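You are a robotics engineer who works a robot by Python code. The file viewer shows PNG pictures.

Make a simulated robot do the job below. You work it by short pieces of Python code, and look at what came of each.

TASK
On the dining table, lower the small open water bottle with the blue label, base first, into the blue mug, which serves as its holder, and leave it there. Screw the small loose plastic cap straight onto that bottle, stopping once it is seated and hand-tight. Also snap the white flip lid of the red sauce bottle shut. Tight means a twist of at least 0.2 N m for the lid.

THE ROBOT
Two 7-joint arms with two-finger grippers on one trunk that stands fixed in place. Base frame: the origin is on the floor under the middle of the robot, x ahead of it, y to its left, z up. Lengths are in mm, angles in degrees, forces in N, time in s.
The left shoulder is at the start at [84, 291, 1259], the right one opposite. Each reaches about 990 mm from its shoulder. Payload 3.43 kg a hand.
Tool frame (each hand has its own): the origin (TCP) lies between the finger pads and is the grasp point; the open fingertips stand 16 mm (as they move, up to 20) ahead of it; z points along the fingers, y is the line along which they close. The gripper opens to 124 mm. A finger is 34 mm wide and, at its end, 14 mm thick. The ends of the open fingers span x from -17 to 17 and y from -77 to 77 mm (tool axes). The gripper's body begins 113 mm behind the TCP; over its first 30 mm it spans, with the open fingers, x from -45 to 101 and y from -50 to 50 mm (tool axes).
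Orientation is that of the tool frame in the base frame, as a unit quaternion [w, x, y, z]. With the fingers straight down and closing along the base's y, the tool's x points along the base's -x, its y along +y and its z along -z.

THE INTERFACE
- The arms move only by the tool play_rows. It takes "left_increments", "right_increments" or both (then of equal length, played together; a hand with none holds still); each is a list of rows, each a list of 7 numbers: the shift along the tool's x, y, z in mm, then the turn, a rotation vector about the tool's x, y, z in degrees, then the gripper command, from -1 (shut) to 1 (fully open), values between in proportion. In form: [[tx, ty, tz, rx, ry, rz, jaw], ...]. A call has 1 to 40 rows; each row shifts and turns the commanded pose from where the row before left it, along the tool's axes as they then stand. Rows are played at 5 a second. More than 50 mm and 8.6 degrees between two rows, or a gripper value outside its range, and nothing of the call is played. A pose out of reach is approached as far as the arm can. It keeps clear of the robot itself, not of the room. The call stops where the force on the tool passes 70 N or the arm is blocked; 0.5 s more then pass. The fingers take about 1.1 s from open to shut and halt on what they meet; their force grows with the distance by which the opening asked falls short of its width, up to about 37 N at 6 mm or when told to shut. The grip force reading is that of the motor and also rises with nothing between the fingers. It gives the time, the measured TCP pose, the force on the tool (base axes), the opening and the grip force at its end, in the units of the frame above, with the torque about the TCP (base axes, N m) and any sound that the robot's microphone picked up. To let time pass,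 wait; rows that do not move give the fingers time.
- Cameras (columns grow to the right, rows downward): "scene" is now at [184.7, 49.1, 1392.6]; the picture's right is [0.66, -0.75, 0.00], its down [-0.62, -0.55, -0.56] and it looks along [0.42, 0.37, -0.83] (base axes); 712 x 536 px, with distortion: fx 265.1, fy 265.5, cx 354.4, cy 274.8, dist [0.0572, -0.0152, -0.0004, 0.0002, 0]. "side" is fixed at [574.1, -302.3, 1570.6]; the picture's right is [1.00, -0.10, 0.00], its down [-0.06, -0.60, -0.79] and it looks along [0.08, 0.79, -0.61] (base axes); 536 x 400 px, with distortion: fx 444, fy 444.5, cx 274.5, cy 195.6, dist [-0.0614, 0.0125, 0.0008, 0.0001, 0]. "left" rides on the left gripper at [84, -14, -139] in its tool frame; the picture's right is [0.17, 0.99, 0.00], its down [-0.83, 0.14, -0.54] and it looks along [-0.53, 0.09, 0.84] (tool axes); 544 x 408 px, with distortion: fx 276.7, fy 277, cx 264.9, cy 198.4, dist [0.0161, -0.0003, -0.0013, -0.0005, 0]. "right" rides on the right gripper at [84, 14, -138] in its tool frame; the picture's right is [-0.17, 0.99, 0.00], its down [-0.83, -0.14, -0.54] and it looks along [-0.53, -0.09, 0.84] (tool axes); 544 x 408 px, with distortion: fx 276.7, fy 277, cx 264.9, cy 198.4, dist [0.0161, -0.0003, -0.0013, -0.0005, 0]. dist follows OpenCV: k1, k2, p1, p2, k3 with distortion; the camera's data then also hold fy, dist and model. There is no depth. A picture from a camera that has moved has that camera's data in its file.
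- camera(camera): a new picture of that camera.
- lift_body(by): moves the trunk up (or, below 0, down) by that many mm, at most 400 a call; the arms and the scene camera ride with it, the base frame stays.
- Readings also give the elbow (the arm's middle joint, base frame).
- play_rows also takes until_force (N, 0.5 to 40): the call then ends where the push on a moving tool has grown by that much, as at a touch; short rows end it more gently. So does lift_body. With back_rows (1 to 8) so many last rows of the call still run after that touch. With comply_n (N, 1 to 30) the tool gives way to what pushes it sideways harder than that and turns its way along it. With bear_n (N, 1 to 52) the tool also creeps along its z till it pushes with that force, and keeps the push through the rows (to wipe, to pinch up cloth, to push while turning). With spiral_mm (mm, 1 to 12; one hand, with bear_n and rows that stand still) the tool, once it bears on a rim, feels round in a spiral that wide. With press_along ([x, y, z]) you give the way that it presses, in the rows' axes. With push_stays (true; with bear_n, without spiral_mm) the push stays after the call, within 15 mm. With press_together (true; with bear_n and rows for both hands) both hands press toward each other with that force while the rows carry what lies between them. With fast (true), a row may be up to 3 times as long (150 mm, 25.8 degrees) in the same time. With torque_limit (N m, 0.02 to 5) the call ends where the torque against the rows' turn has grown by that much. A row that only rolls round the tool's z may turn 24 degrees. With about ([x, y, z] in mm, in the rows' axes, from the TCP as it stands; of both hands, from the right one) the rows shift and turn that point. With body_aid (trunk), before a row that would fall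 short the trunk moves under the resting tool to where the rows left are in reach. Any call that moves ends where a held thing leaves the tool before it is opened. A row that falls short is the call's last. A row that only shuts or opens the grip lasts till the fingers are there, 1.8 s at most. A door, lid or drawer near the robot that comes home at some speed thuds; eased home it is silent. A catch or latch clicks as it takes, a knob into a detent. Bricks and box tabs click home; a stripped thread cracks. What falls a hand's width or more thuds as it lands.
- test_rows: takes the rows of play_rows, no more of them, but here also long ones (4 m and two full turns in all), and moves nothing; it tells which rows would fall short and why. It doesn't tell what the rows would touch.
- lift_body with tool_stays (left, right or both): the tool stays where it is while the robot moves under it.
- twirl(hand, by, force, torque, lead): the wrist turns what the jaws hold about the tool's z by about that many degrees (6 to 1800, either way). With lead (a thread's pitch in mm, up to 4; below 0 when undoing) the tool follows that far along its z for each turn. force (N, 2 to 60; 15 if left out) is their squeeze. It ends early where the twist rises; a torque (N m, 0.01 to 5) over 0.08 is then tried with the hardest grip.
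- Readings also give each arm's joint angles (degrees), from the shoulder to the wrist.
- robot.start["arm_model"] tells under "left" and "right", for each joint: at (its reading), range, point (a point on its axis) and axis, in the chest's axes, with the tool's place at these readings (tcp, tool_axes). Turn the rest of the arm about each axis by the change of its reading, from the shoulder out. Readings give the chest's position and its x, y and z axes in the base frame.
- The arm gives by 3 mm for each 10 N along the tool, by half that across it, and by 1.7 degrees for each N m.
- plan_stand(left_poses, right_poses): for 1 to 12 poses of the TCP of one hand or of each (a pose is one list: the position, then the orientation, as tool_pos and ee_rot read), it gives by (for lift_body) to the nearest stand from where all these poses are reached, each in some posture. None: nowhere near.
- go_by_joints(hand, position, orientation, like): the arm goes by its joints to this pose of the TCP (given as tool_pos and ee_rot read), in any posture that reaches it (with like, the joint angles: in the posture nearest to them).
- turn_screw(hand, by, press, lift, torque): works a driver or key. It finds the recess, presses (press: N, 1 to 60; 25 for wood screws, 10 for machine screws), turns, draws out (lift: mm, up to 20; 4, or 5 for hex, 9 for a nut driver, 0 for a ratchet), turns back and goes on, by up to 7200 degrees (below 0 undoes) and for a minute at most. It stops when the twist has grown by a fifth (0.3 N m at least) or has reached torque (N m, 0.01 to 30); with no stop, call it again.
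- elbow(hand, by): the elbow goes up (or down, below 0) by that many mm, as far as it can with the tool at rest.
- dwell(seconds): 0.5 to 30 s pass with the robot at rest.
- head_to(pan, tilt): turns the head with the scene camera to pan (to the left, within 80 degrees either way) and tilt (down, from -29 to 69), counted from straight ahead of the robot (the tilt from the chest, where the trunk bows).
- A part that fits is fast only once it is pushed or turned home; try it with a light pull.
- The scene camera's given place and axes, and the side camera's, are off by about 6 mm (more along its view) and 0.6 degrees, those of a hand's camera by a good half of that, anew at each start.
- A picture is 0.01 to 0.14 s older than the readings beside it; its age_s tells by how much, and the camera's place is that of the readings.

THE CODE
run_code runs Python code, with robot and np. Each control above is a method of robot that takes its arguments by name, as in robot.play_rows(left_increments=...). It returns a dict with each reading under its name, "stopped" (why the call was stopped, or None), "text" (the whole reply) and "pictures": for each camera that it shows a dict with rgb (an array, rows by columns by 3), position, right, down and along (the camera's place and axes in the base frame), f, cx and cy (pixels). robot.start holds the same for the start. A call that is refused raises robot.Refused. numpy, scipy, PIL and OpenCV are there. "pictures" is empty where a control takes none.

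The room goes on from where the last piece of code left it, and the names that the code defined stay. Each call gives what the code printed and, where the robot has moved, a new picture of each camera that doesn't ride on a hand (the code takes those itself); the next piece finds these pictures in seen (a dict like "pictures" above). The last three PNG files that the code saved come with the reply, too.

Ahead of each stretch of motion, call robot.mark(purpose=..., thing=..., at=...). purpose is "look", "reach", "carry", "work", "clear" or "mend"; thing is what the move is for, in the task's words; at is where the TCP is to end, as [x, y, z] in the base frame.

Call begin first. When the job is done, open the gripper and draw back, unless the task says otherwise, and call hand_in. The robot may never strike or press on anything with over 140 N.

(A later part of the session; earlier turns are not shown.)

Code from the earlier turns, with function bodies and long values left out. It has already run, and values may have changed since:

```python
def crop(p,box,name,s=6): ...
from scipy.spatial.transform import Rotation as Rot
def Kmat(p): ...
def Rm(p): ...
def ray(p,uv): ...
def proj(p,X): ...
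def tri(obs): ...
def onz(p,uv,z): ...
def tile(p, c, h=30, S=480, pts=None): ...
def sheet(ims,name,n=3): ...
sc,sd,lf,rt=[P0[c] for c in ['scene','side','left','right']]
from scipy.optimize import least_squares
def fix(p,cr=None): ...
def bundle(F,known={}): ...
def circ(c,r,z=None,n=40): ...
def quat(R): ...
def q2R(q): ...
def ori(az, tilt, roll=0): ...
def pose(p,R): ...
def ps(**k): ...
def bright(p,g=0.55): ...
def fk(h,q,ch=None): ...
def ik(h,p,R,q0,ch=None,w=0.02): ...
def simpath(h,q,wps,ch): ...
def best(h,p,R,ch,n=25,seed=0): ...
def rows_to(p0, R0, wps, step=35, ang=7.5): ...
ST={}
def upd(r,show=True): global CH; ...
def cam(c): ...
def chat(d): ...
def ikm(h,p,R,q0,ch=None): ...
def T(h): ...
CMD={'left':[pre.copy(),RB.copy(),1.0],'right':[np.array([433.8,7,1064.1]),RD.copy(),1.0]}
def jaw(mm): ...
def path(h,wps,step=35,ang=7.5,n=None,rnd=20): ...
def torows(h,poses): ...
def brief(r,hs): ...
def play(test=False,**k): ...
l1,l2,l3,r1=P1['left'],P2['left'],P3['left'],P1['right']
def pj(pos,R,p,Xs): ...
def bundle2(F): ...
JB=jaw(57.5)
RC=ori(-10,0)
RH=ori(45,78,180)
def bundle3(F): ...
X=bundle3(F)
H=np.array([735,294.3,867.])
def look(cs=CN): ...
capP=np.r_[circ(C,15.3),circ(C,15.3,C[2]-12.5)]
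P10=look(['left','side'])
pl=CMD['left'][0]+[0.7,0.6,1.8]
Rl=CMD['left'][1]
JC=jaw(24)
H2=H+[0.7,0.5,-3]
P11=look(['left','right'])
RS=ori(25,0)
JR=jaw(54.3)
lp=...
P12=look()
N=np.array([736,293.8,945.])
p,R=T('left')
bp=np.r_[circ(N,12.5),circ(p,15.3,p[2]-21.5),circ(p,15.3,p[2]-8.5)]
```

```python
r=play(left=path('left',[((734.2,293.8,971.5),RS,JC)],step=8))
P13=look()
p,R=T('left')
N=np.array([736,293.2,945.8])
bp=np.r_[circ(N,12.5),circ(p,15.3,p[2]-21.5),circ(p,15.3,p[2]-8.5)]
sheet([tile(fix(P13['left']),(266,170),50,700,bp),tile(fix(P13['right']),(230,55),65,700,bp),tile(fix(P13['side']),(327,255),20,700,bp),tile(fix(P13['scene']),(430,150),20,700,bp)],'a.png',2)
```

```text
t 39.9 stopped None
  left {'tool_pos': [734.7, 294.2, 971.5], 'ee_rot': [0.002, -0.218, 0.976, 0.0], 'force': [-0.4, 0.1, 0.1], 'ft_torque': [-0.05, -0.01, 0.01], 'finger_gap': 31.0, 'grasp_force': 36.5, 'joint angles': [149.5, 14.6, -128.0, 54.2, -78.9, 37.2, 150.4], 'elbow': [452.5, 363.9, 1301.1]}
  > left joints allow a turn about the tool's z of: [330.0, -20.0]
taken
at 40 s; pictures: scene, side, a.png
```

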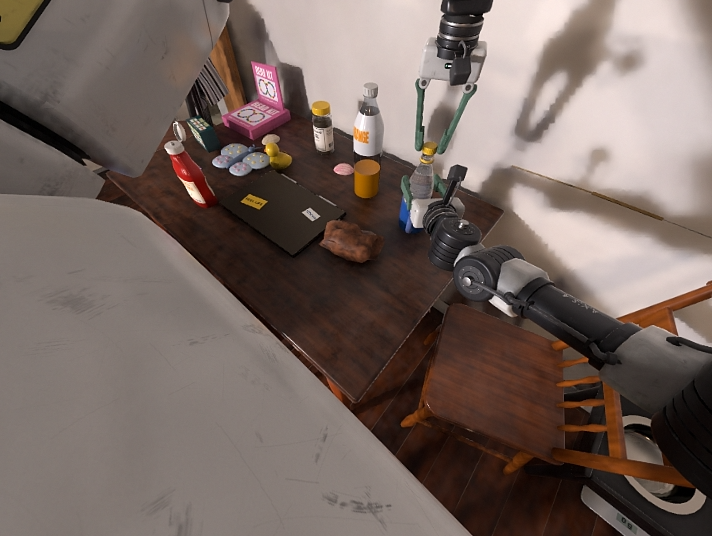

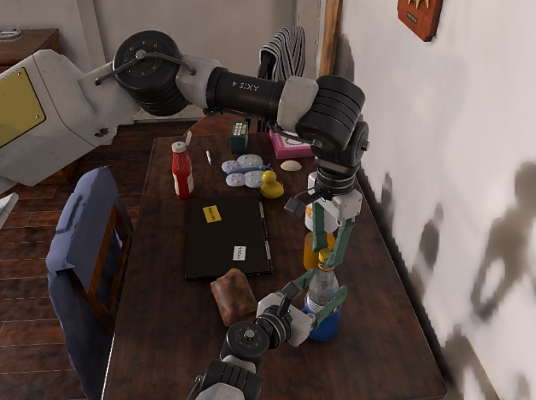

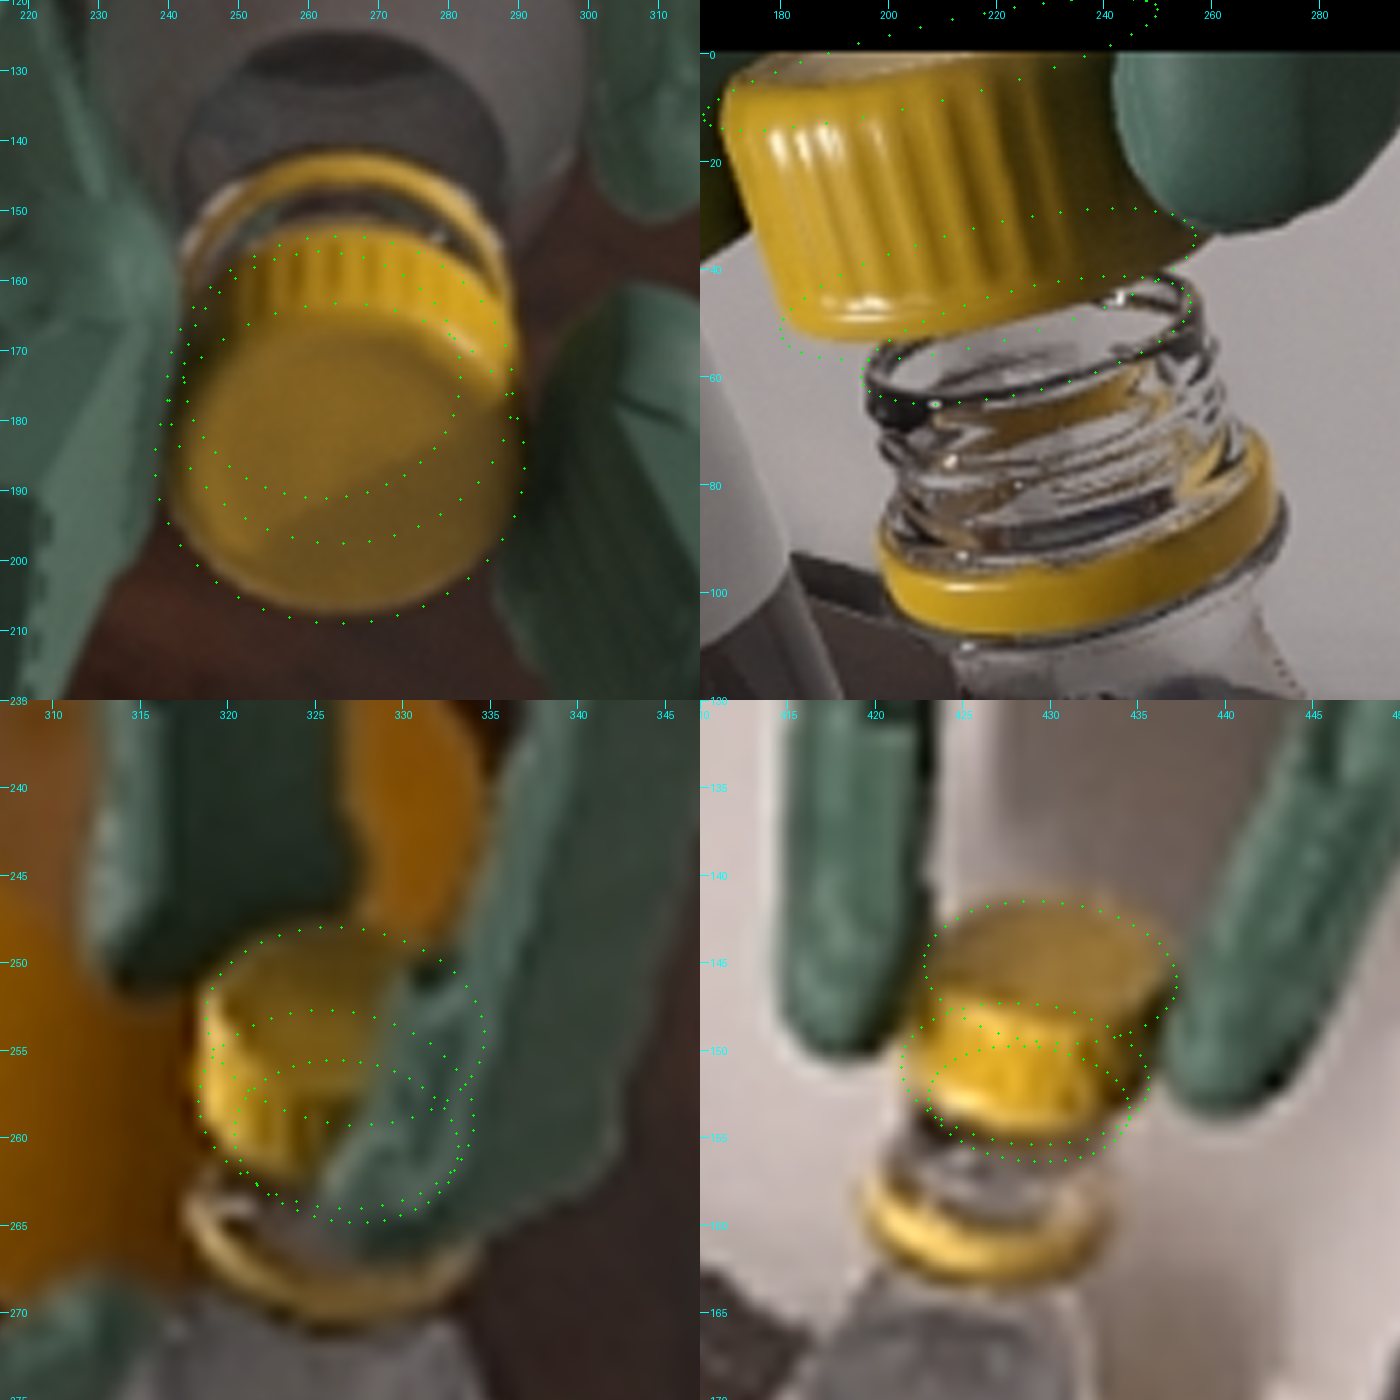

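```python
def t2u(x,y,c,h,S=700): return (c[0]+(x-S/2)*2*h/S,c[1]+(y-S/2)*2*h/S)
Lc,Rc=fix(P13['left']),fix(P13['right'])
l=lambda pts:[t2u(x,y,(266,170),50) for x,y in pts]
rr=lambda pts:[t2u(x-700,y,(230,55),65) for x,y in pts]
obs=[('capb',Lc,l([(345,226),(270,244),(420,243),(480,290),(215,295)])),
('capt',Lc,l([(345,614),(250,588),(440,588),(185,525),(505,525),(166,460),(524,460)])),
('capb',Rc,rr([(790,325),(850,341),(920,335),(1000,319),(1100,290),(1170,262),(1210,238)])),
('ringb',Rc,rr([(885,600),(920,628),(990,637),(1080,625),(1170,594),(1240,556),(1272,515)])),
('ringb',Lc,l([(345,151),(280,163),(410,162),(470,203),(222,203),(190,250),(505,255)]))]
def res(x):
    cx,cy,cz,cr,nx,ny,nz,nr=x;o=[]
    for k,c,pts in obs:
        P={'capb':circ((cx,cy,cz),cr,n=1500),'capt':circ((cx,cy,cz+12.5),cr-.3,n=1500),'ringb':circ((nx,ny,nz),nr,n=1500)}[k]
        u=pj(c['position'],Rm(c),c,P)
        for q in pts:
            i=np.argmin(((u-q)**2).sum(1));t=u[(i+1)%1500]-u[i-1];t/=np.linalg.norm(t);d=np.array(q)-u[i];o.append(d[0]*t[1]-d[1]*t[0])
    return o
s=least_squares(res,[735,294,950,15.3,736,293,929,15.5],diff_step=1e-5);print(s.x.round(2),np.round(s.fun,1));print('neck - cap',(s.x[4:7]-s.x[:3]).round(2))
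```

```text
[734.12 293.47 951.18  15.23 736.79 295.26 930.15  16.94] [-1.  -0.1 -1.1 -0.9  1.9  0.3  1.2  0.   1.6 -0.5  1.6 -0.8  1.8  0.7
  0.9  0.9  0.3 -1.2 -3.7  2.1  0.4 -0.   0.   0.2 -0.5 -0.7 -0.8 -0.3
 -1.2 -1.1  0.8  1.6 -1. ]
neck - cap [  2.67   1.79 -21.04]
at 40 s; pictures: none, as the robot has not moved
```

```python
def rad_res(c,pts,cen,r,dpos=np.zeros(3)):
    # signed pixel distance of points to a projected circle
    P=circ(cen,r,n=360);u=pj(c['position']+dpos,Rm(c),c,P);o=[]
    for q in pts:
        i=np.argmin(((u-q)**2).sum(1));t=u[(i+1)%360]-u[i-1];t/=np.linalg.norm(t);d=np.array(q)-u[i];o.append(d[0]*t[1]-d[1]*t[0])
    return o
obs2=obs+[('capt',Rc,rr([(722,95),(760,85),(830,78),(900,66),(950,56)][1:]))]
x0=np.array([735,294,951,15.2,735,294,930,15.3,0,0,0,13])
def res(d):
    x=x0+d;o=[]
    for k,c,pts in obs2:
        cen,r_={'capb':(x[:3],x[3]),'capt':(x[:3]+[0,0,x[11]],x[3]-.4),'ringb':(x[4:7],x[7])}[k]
        o+=rad_res(c,pts,cen,r_,x[8:11] if c is Rc else np.zeros(3))
    return np.r_[np.array(o)/.4,x[8:11]/3,(x[7]-x[3])/.5,(x[2]-951)/1.5]
def jac(d):
    f=res(d);return np.array([(res(d+0.05*e)-res(d-0.05*e))/.1 for e in np.eye(len(d))]).T
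s=least_squares(res,np.zeros(12),jac=jac,loss='soft_l1');x=x0+s.x;print(x.round(2),np.round(s.fun*.4,1));print('neck - cap',(x[4:7]-x[:3]).round(2))
Rc2=dict(Rc);Rc2['position']=Rc['position']+x[8:11]
bp=np.r_[circ(x[:3],x[3]),circ(x[:3]+[0,0,x[11]],x[3]-.4),circ(x[4:7],x[7])]
sheet([tile(Lc,(266,170),50,700,bp),tile(Rc2,(230,55),65,700,bp),tile(fix(P13['side']),(327,255),20,700,bp),tile(fix(P13['scene']),(430,150),20,700,bp)],'a.png',2)
```

```text
[733.32 293.78 951.13  15.09 734.28 294.68 931.33  15.63   1.67   5.92
  -1.69  13.  ] [-0.4  0.  -0.1  0.3  1.3 -0.3  0.1  0.1  0.1  0.2  0.   0.1 -0.2 -0.4
  0.1  0.5  0.5 -0.1 -0.7  0.4 -0.4 -0.3  0.1  0.5  0.  -0.   0.1 -0.
  0.   0.1 -0.  -0.4 -0.5  0.2  0.1 -0.  -0.3  0.2  0.8 -0.2  0.4  0. ]
neck - cap [  0.96   0.89 -19.8 ]
at 40 s; pictures: a.png
```

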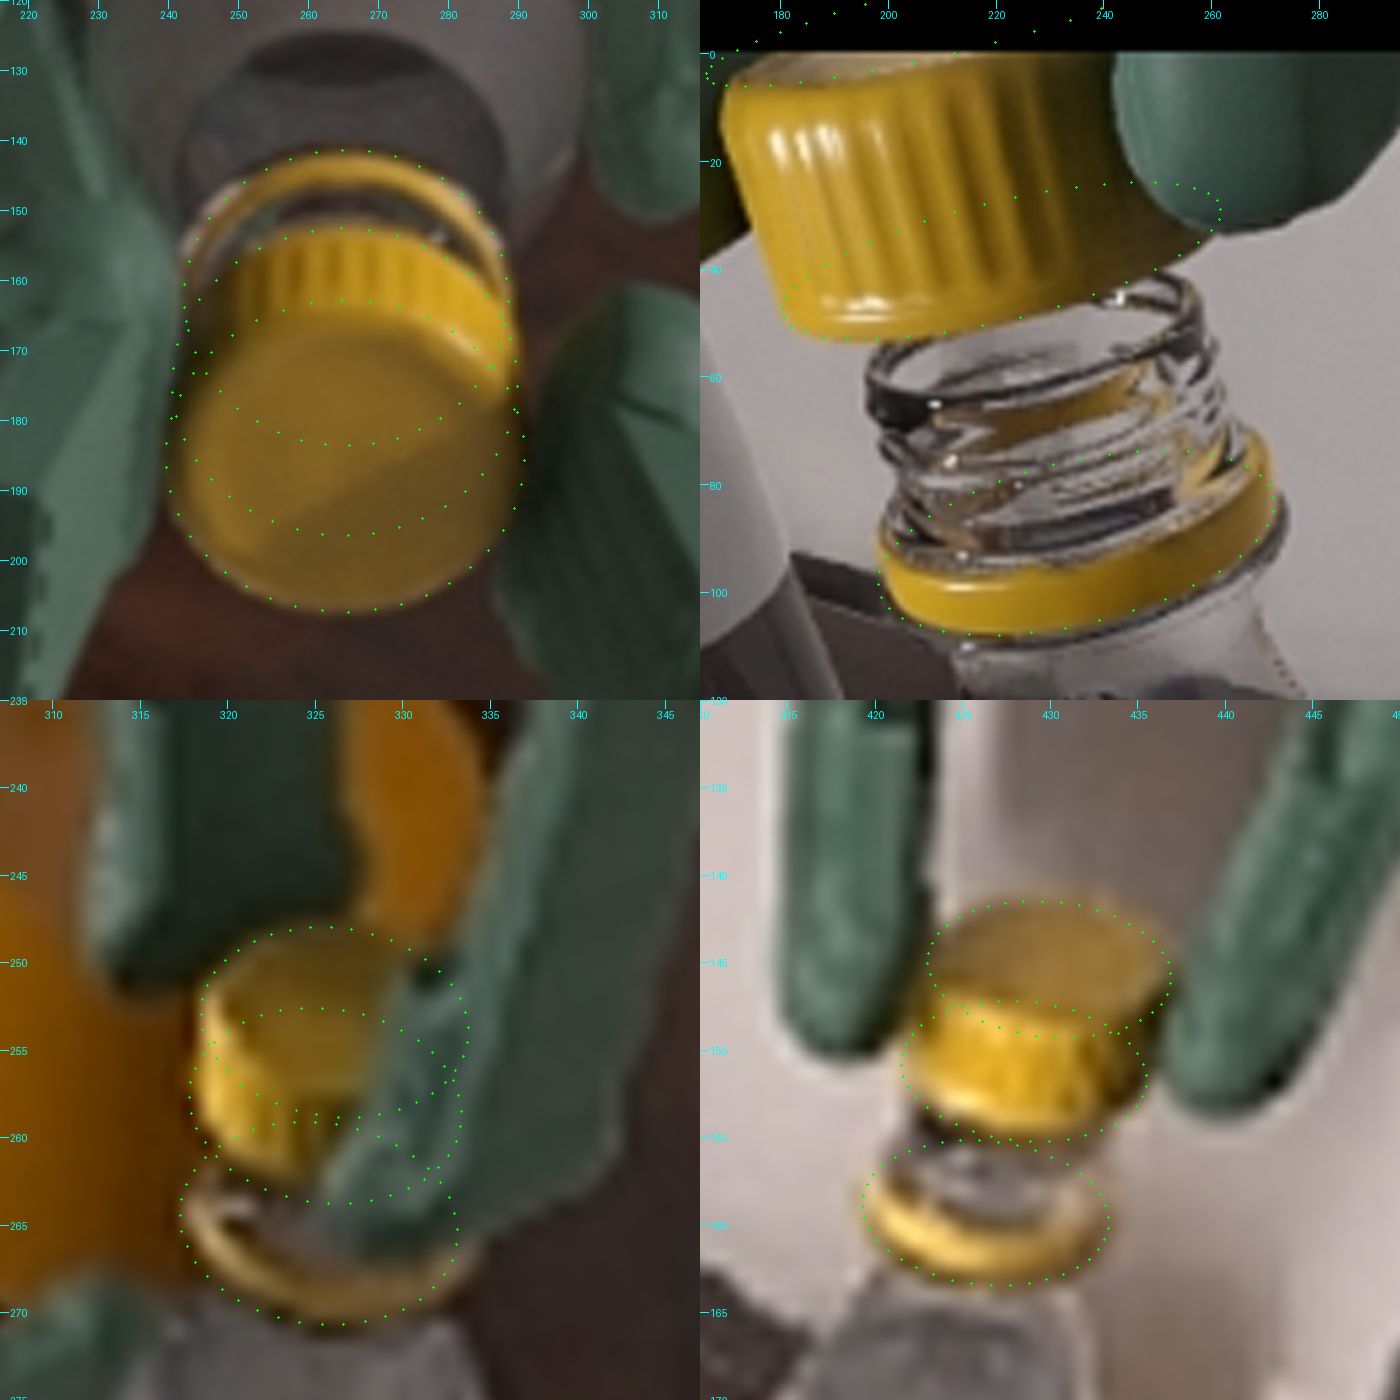

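```python
A=np.array([735.2,294.4])
r=play(left=path('left',[((*A,969.5),RS,JC),((*A,955),RS,JC)],step=2,rnd=0),until_force=5)
P14=look(['left','right'])
sheet([tile(fix(P14['left']),(266,170),50,700),tile(fix(P14['right']),(230,65),65,700)],'a.png',2)
print(ST['right_force'],ST['right_ft_torque'])
```

```text
t 42.5 stopped stopped in row 10 (left hand): the force on the tool changed by as much as was asked; the commanded pose now lies on the row's line, as far along as the tool got
  left {'tool_pos': [735.9, 296.4, 960.6], 'ee_rot': [0.002, -0.218, 0.976, 0.0], 'force': [0.5, 0.5, -0.1], 'ft_torque': [0.0, -0.01, -0.02], 'finger_gap': 31.0, 'grasp_force': 36.3, 'joint angles': [148.4, 15.0, -127.4, 54.5, -78.2, 35.9, 150.8], 'elbow': [452.5, 366.9, 1295.5]}
  > left joints allow a turn about the tool's z of: [330.0, -20.0]
  > stopped in row 10 (left hand): the force on the tool changed by as much as was asked; the commanded pose now lies on the row's line, as far along as the tool got
taken
[0.4, -0.1, 0.5] [0.09, -0.11, 0.0]
at 42 s; pictures: scene, side, a.png
```

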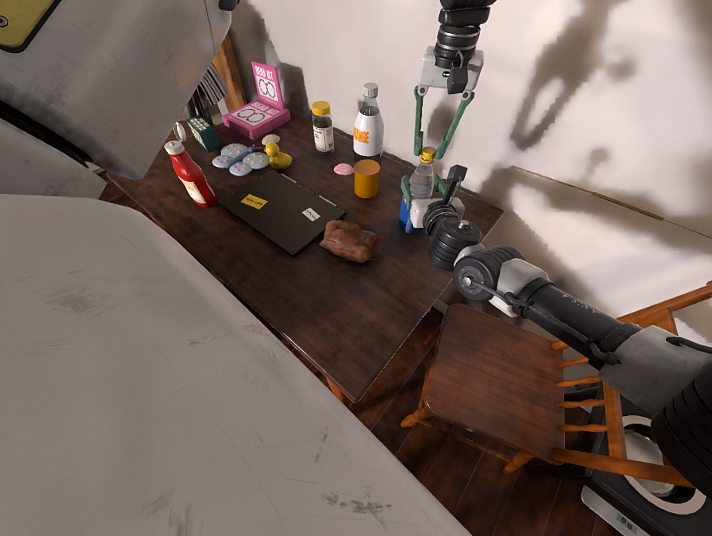

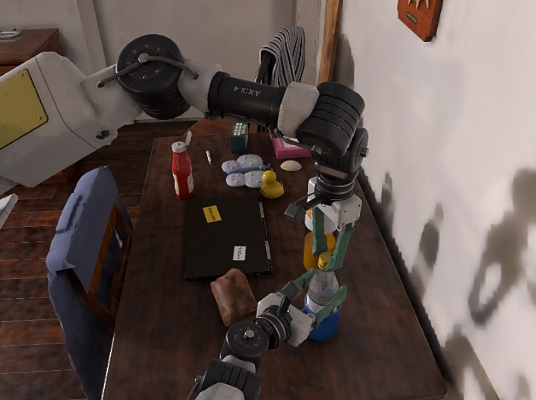

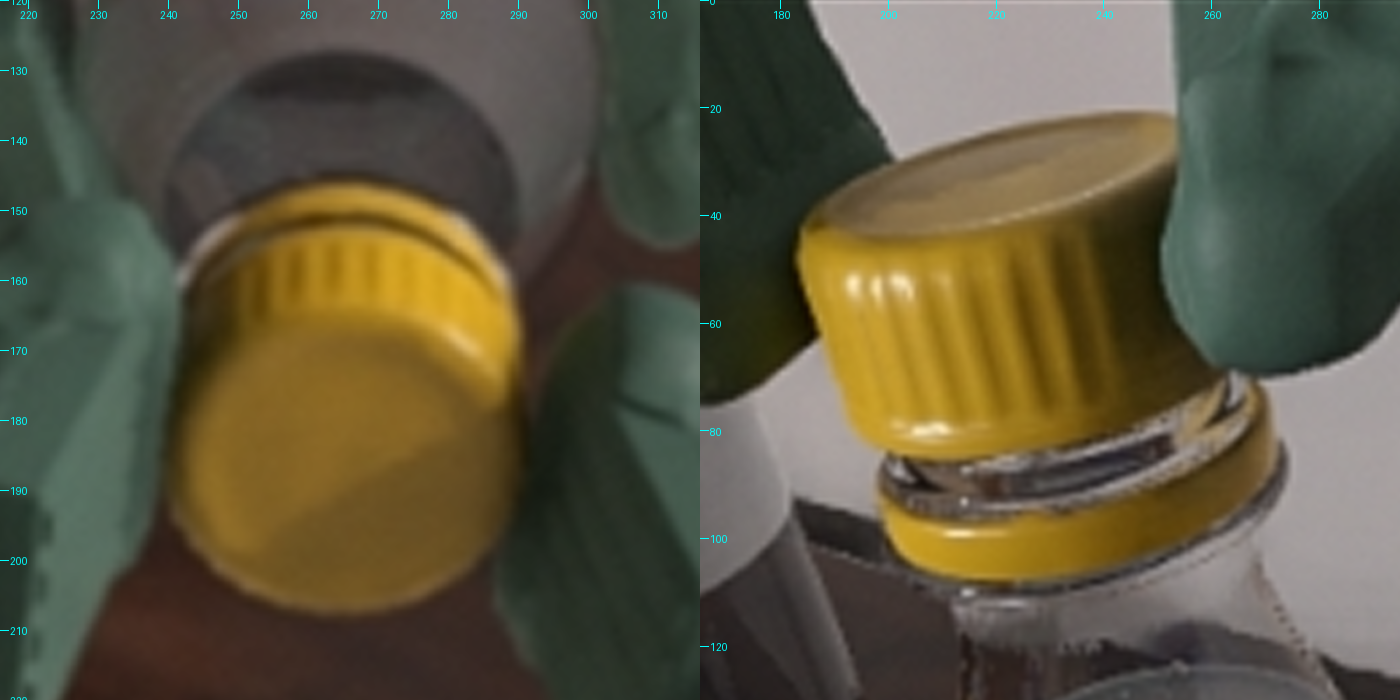

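```python
robot.mark(purpose='work',thing='screw the small plastic cap onto the water bottle',at=[735.5,295,956])
rows=[[0,0,0,0,0,a,JC] for a in [6,12]+[15]*15+[12,6]]
print(robot.test_rows(left_increments=rows)['text'])
r=upd(robot.play_rows(left_increments=rows,bear_n=4,torque_limit=0.3))
P15=look(['left','right'])
sheet([tile(fix(P15['left']),(266,170),50,700),tile(fix(P15['right']),(230,65),65,700),tile(fix(P15['left']),(272,204),204,700),tile(fix(P15['right']),(272,204),204,700)],'a.png',2)
```

```text
every row is in reach
clock: 46.8
left_tool_pos: [736.2, 295.0, 956.2]
left_ee_rot: [0.0, 0.884, -0.468, 0.0]
left_force: [0.5, 0.0, 4.6]
left_ft_torque: [-0.01, 0.03, 0.27]
left_finger_gap: 31.0
left_grasp_force: 36.5
left_joint angles: [155.8, 11.3, -147.8, 63.7, -55.0, 48.5, -93.7]
left_elbow: [438.2, 348.1, 1335.4]
right_tool_pos: [735.2, 293.5, 865.7]
right_ee_rot: [-0.24, 0.718, 0.292, 0.584]
right_force: [1.7, 0.3, 0.5]
right_ft_torque: [0.1, -0.03, -0.23]
right_finger_gap: 60.3
right_grasp_force: 35.8
right_joint angles: [103.4, -10.5, -104.1, 59.6, 12.9, -27.8, -98.8]
right_elbow: [443.8, -188.7, 1018.5]
left joints allow a turn about the tool's z of: [70.0, -280.0]
trunk travel left (down, up): [-314.0, 277.0]
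chest position: [83.5, 0.4, 1175.1]
chest axes: [[0.8194, 0.0001, -0.5732], [0.0, 1.0, 0.0001], [0.5732, -0.0001, 0.8194]]
head pan, tilt: [41.4, 56.0]
taken
at 47 s; pictures: scene, side, a.png
```

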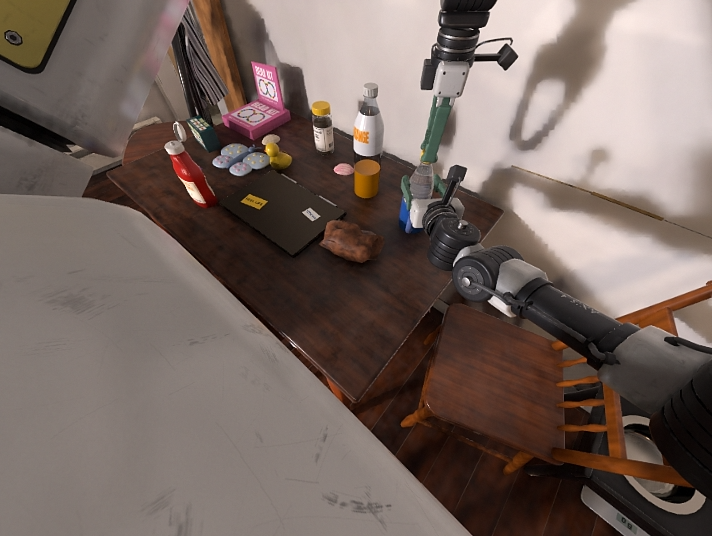

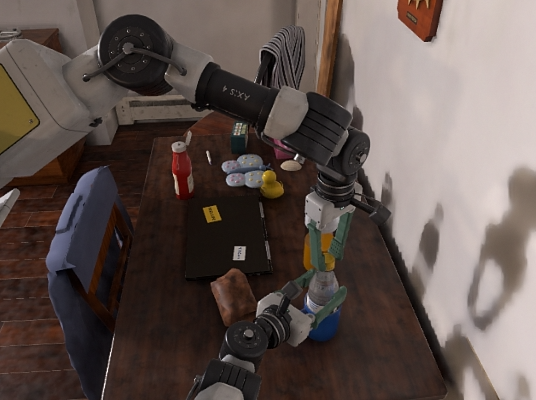

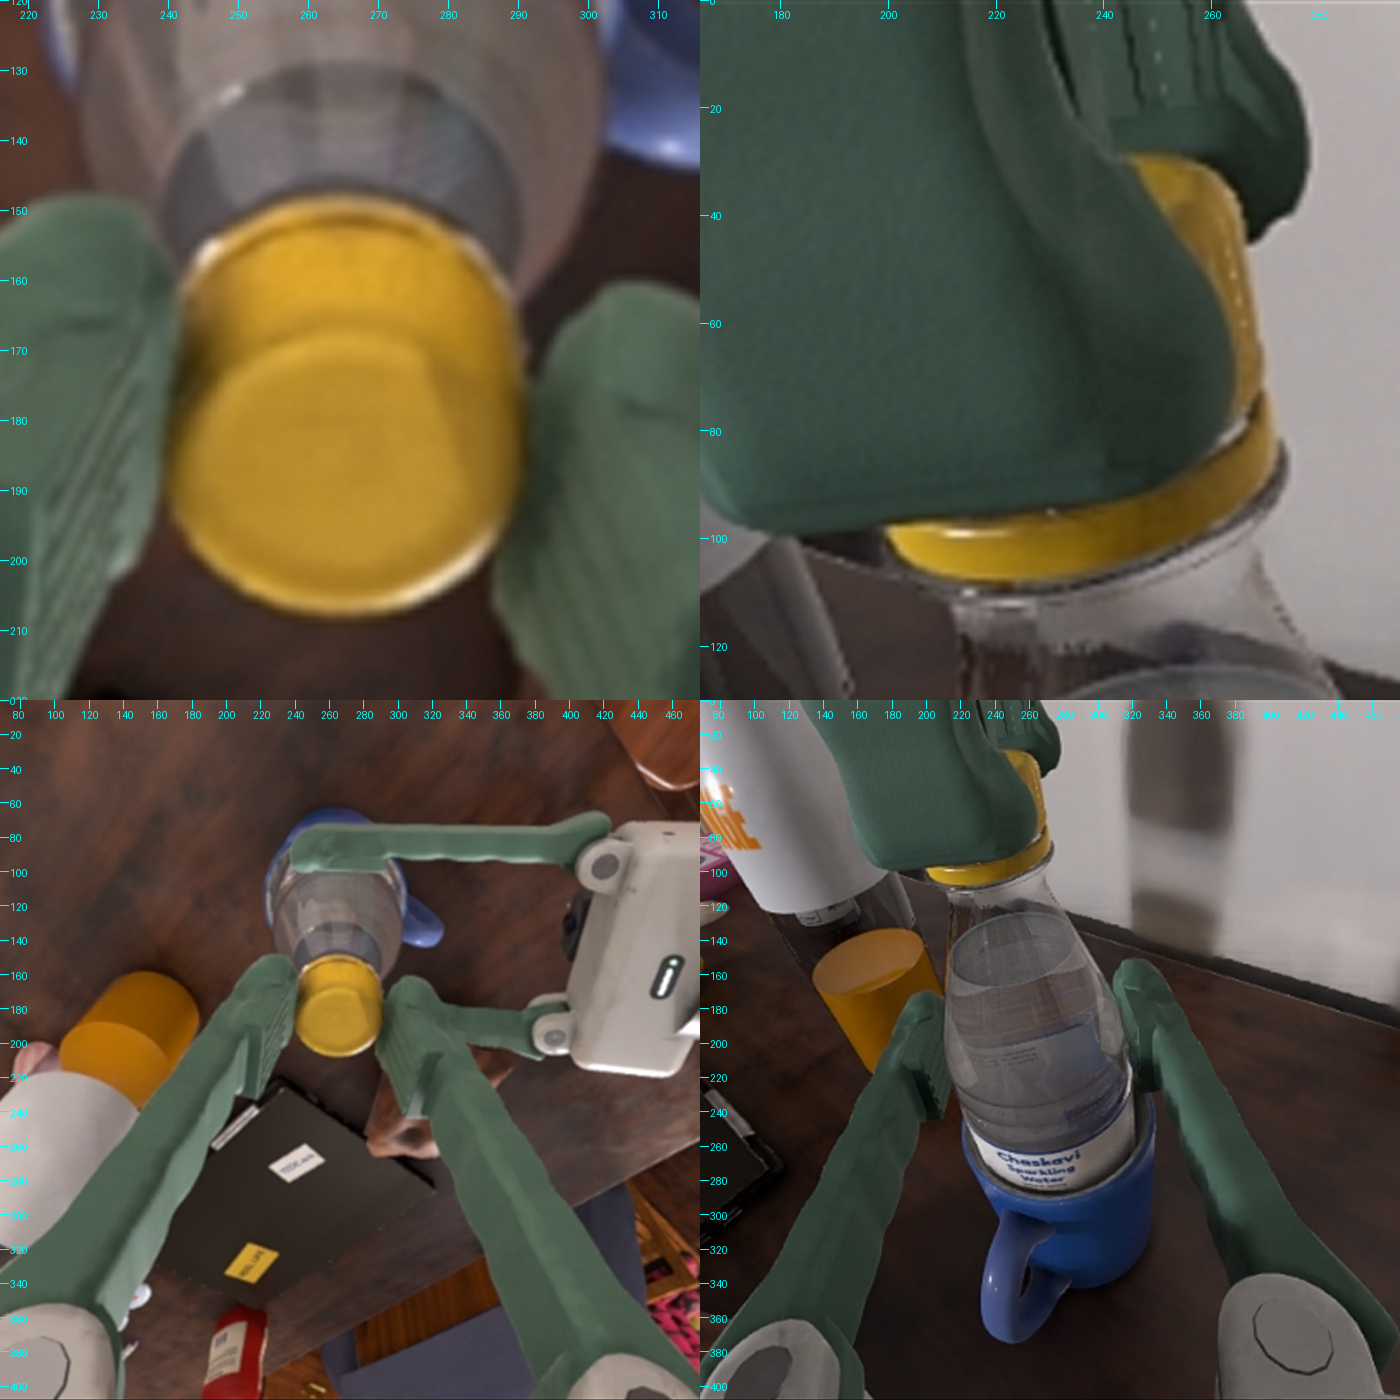

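```python
rows=[[0,0,0,0,0,1.5,JC]]*8
r=upd(robot.play_rows(left_increments=rows,torque_limit=0.1))
P16=look(['left','right'])
sheet([tile(fix(P16['left']),(266,170),50,700),tile(fix(P16['right']),(230,65),65,700)],'a.png',2)
```

```text
clock: 49.8
left_tool_pos: [736.1, 295.0, 956.1]
left_ee_rot: [0.0, 0.837, -0.547, 0.001]
left_force: [1.0, -0.8, 1.1]
left_ft_torque: [-0.01, -0.02, 0.18]
left_finger_gap: 31.0
left_grasp_force: 35.5
left_joint angles: [152.8, 13.3, -139.3, 60.2, -65.6, 43.8, -111.7]
left_elbow: [444.1, 358.1, 1318.5]
right_tool_pos: [735.2, 293.6, 865.7]
right_ee_rot: [-0.235, 0.72, 0.287, 0.586]
right_force: [1.0, -0.3, 0.0]
right_ft_torque: [0.05, 0.06, -0.17]
right_finger_gap: 60.3
right_grasp_force: 35.9
right_joint angles: [103.3, -10.7, -104.1, 59.7, 13.1, -28.6, -98.9]
right_elbow: [439.2, -190.2, 1019.9]
left joints allow a turn about the tool's z of: [60.0, -290.0]
trunk travel left (down, up): [-315.0, 276.0]
chest position: [83.8, 0.4, 1175.3]
chest axes: [[0.8194, 0.0, -0.5732], [0.0, 1.0, 0.0001], [0.5732, -0.0001, 0.8194]]
head pan, tilt: [41.4, 56.0]
stopped in row 8 (left hand): the torque grew by the amount asked; the commanded pose is now the measured one
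taken
at 50 s; pictures: scene, side, a.png
```

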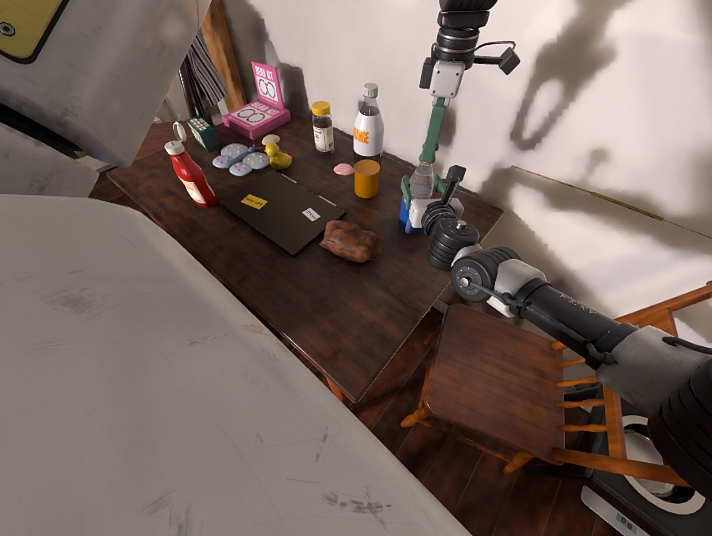

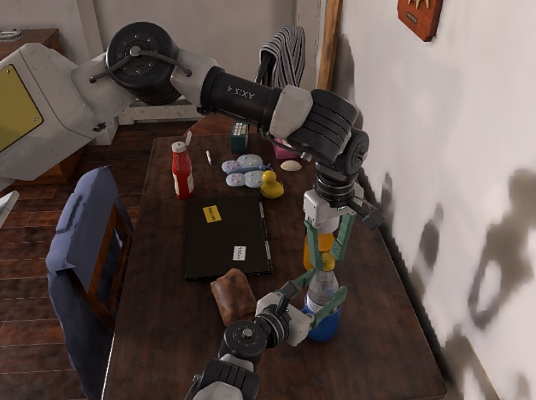

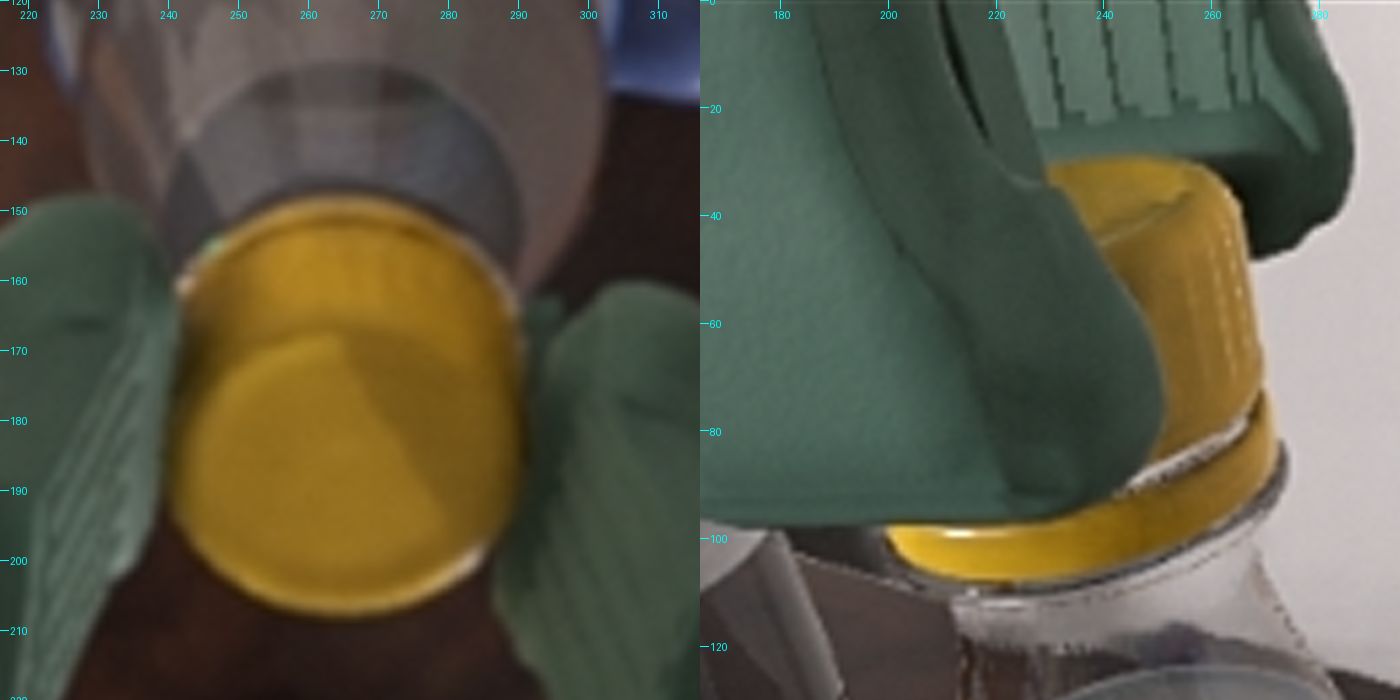

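```python
Sp=X['spout'];print(Sp)
s16,d16=cam('scene'),cam('side')
def lidpts(c,r,az,ang,th=7,off=1.5):
    # c: centre of the base's top; hinge toward azimuth az; lid open by ang
    e=np.array([np.cos(np.radians(az)),np.sin(np.radians(az)),0]);z=np.array([0,0,1.]);t=np.cross(z,e);h=np.array(c)+e*(r+off)
    a=np.radians(ang);u=-e*np.cos(a)+z*np.sin(a);n=e*np.sin(a)+z*np.cos(a);w=np.linspace(0,2*np.pi,30,endpoint=False)
    P=h+u*(r+off)+r*(np.outer(np.cos(w),u)+np.outer(np.sin(w),t));return np.r_[P,P+n*th]
c=Sp-[0,0,5]
pts=np.r_[circ(c,19.5),circ(c,19.5,c[2]-15),lidpts(c,19.5,25,108)]
sheet([tile(bright(fix(p),.8),proj(fix(p),c+[12,5,12])[0],h,640,pts) for p,h in ((lf,40),(l1,50),(s16,22),(d16,18),(sc,22))]+[tile(bright(fix(s16)),(190,170),50,640,circ(c,30,726))],'a.png')
```

```text
[400.58616448 831.44208032 903.9730137 ]
at 50 s; pictures: a.png
```

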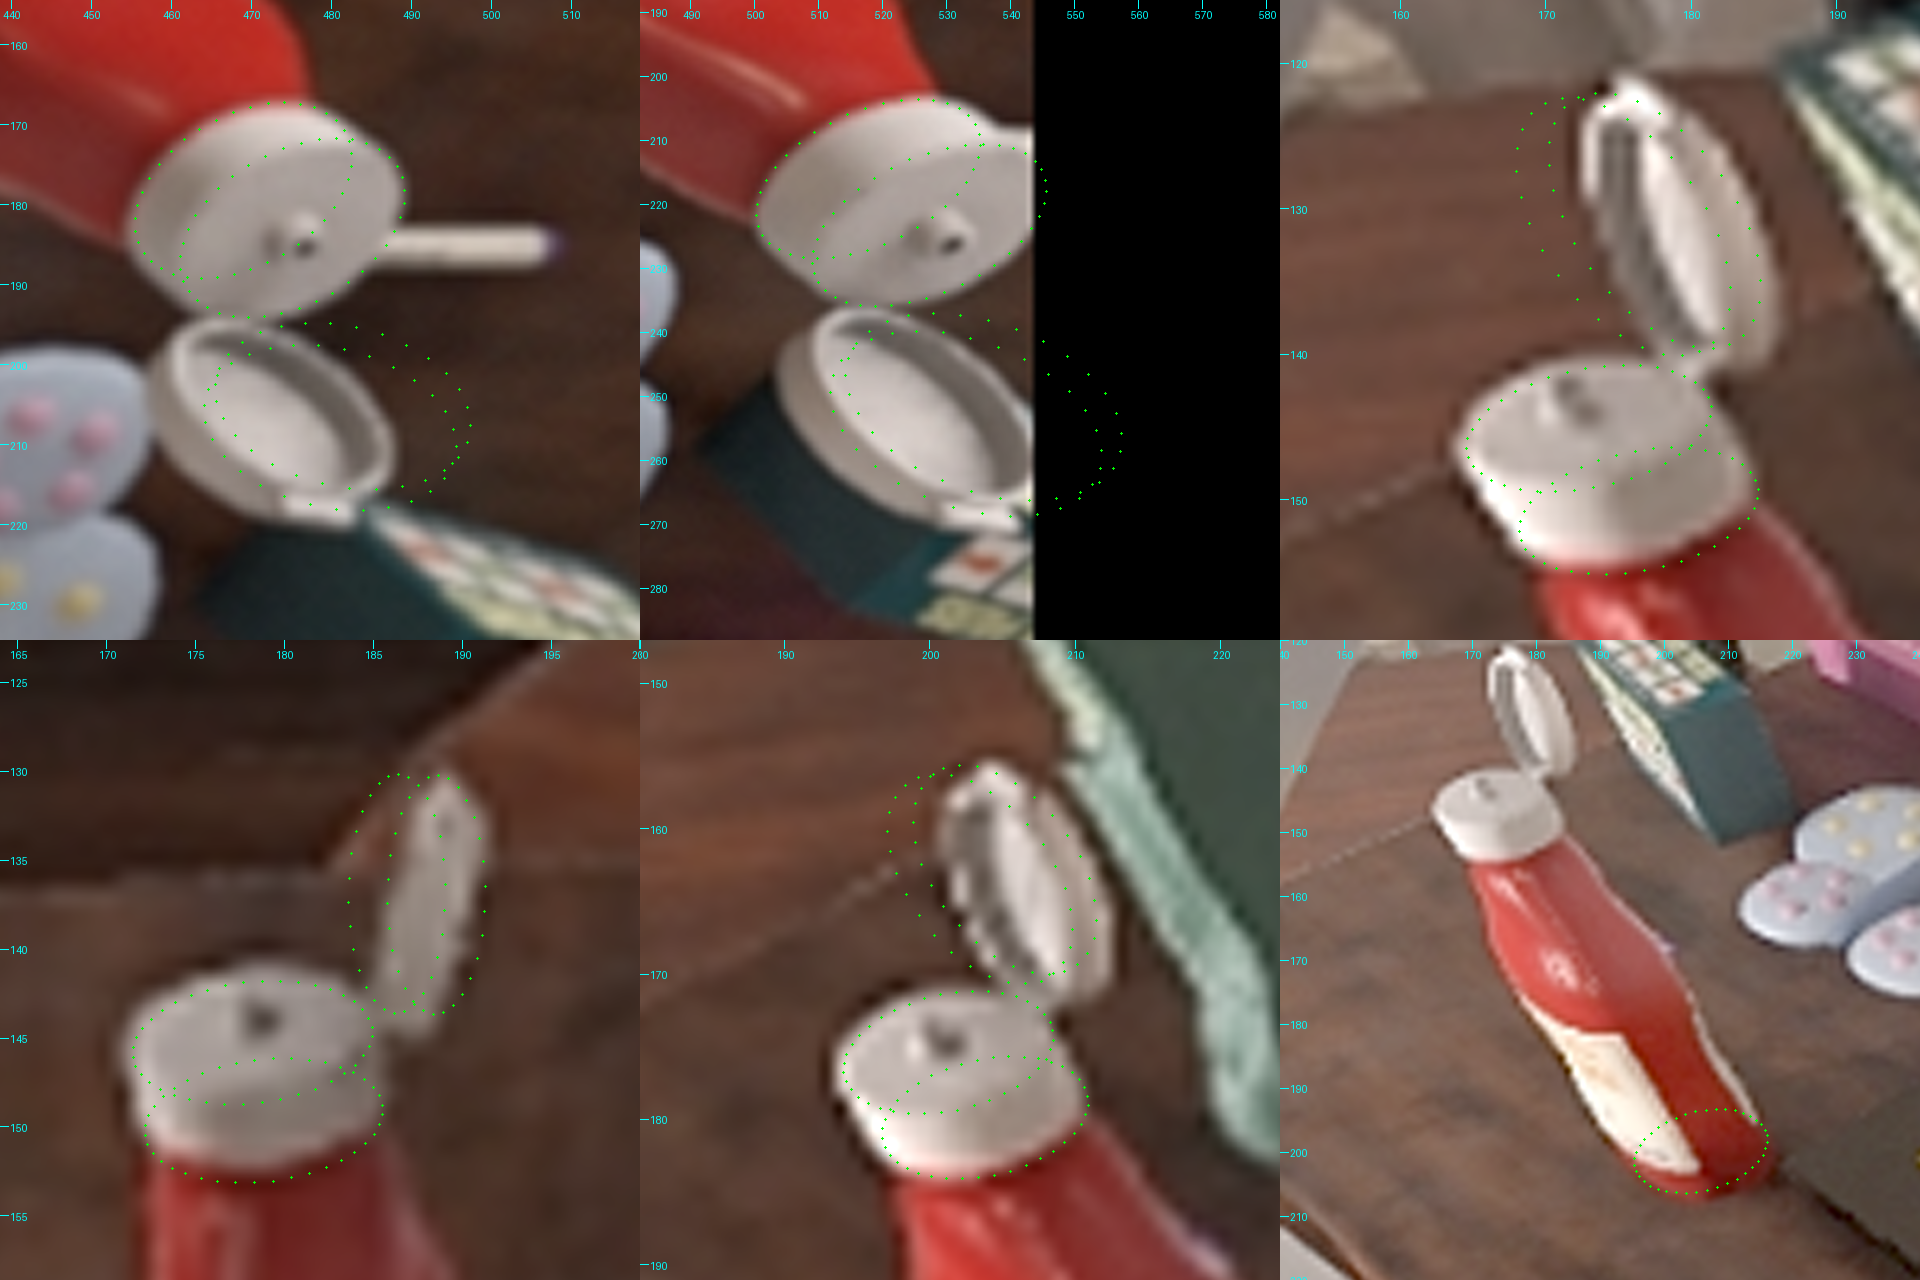

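```python
pts=np.r_[circ(c,20),circ(c,20,c[2]-14),lidpts(c,20,8,110,th=8,off=1)]
def ell(c,a,b,az,z):
    w=np.linspace(0,2*np.pi,40,endpoint=False);P=np.c_[a*np.cos(w),b*np.sin(w),0*w]@Rot.from_euler('z',az,degrees=True).as_matrix().T;return P+[c[0],c[1],z]
bs=ell(c,24,35,8,729)
sheet([tile(bright(fix(p),.8),proj(fix(p),c+[12,5,12])[0],h,640,pts) for p,h in ((lf,40),(s16,22),(d16,18))]+[tile(bright(fix(p)),proj(fix(p),c+[0,0,-90])[0],h,640,bs) for p,h in ((lf,60),(s16,50),(d16,40))],'a.png')
```

```text
at 50 s; pictures: a.png
```

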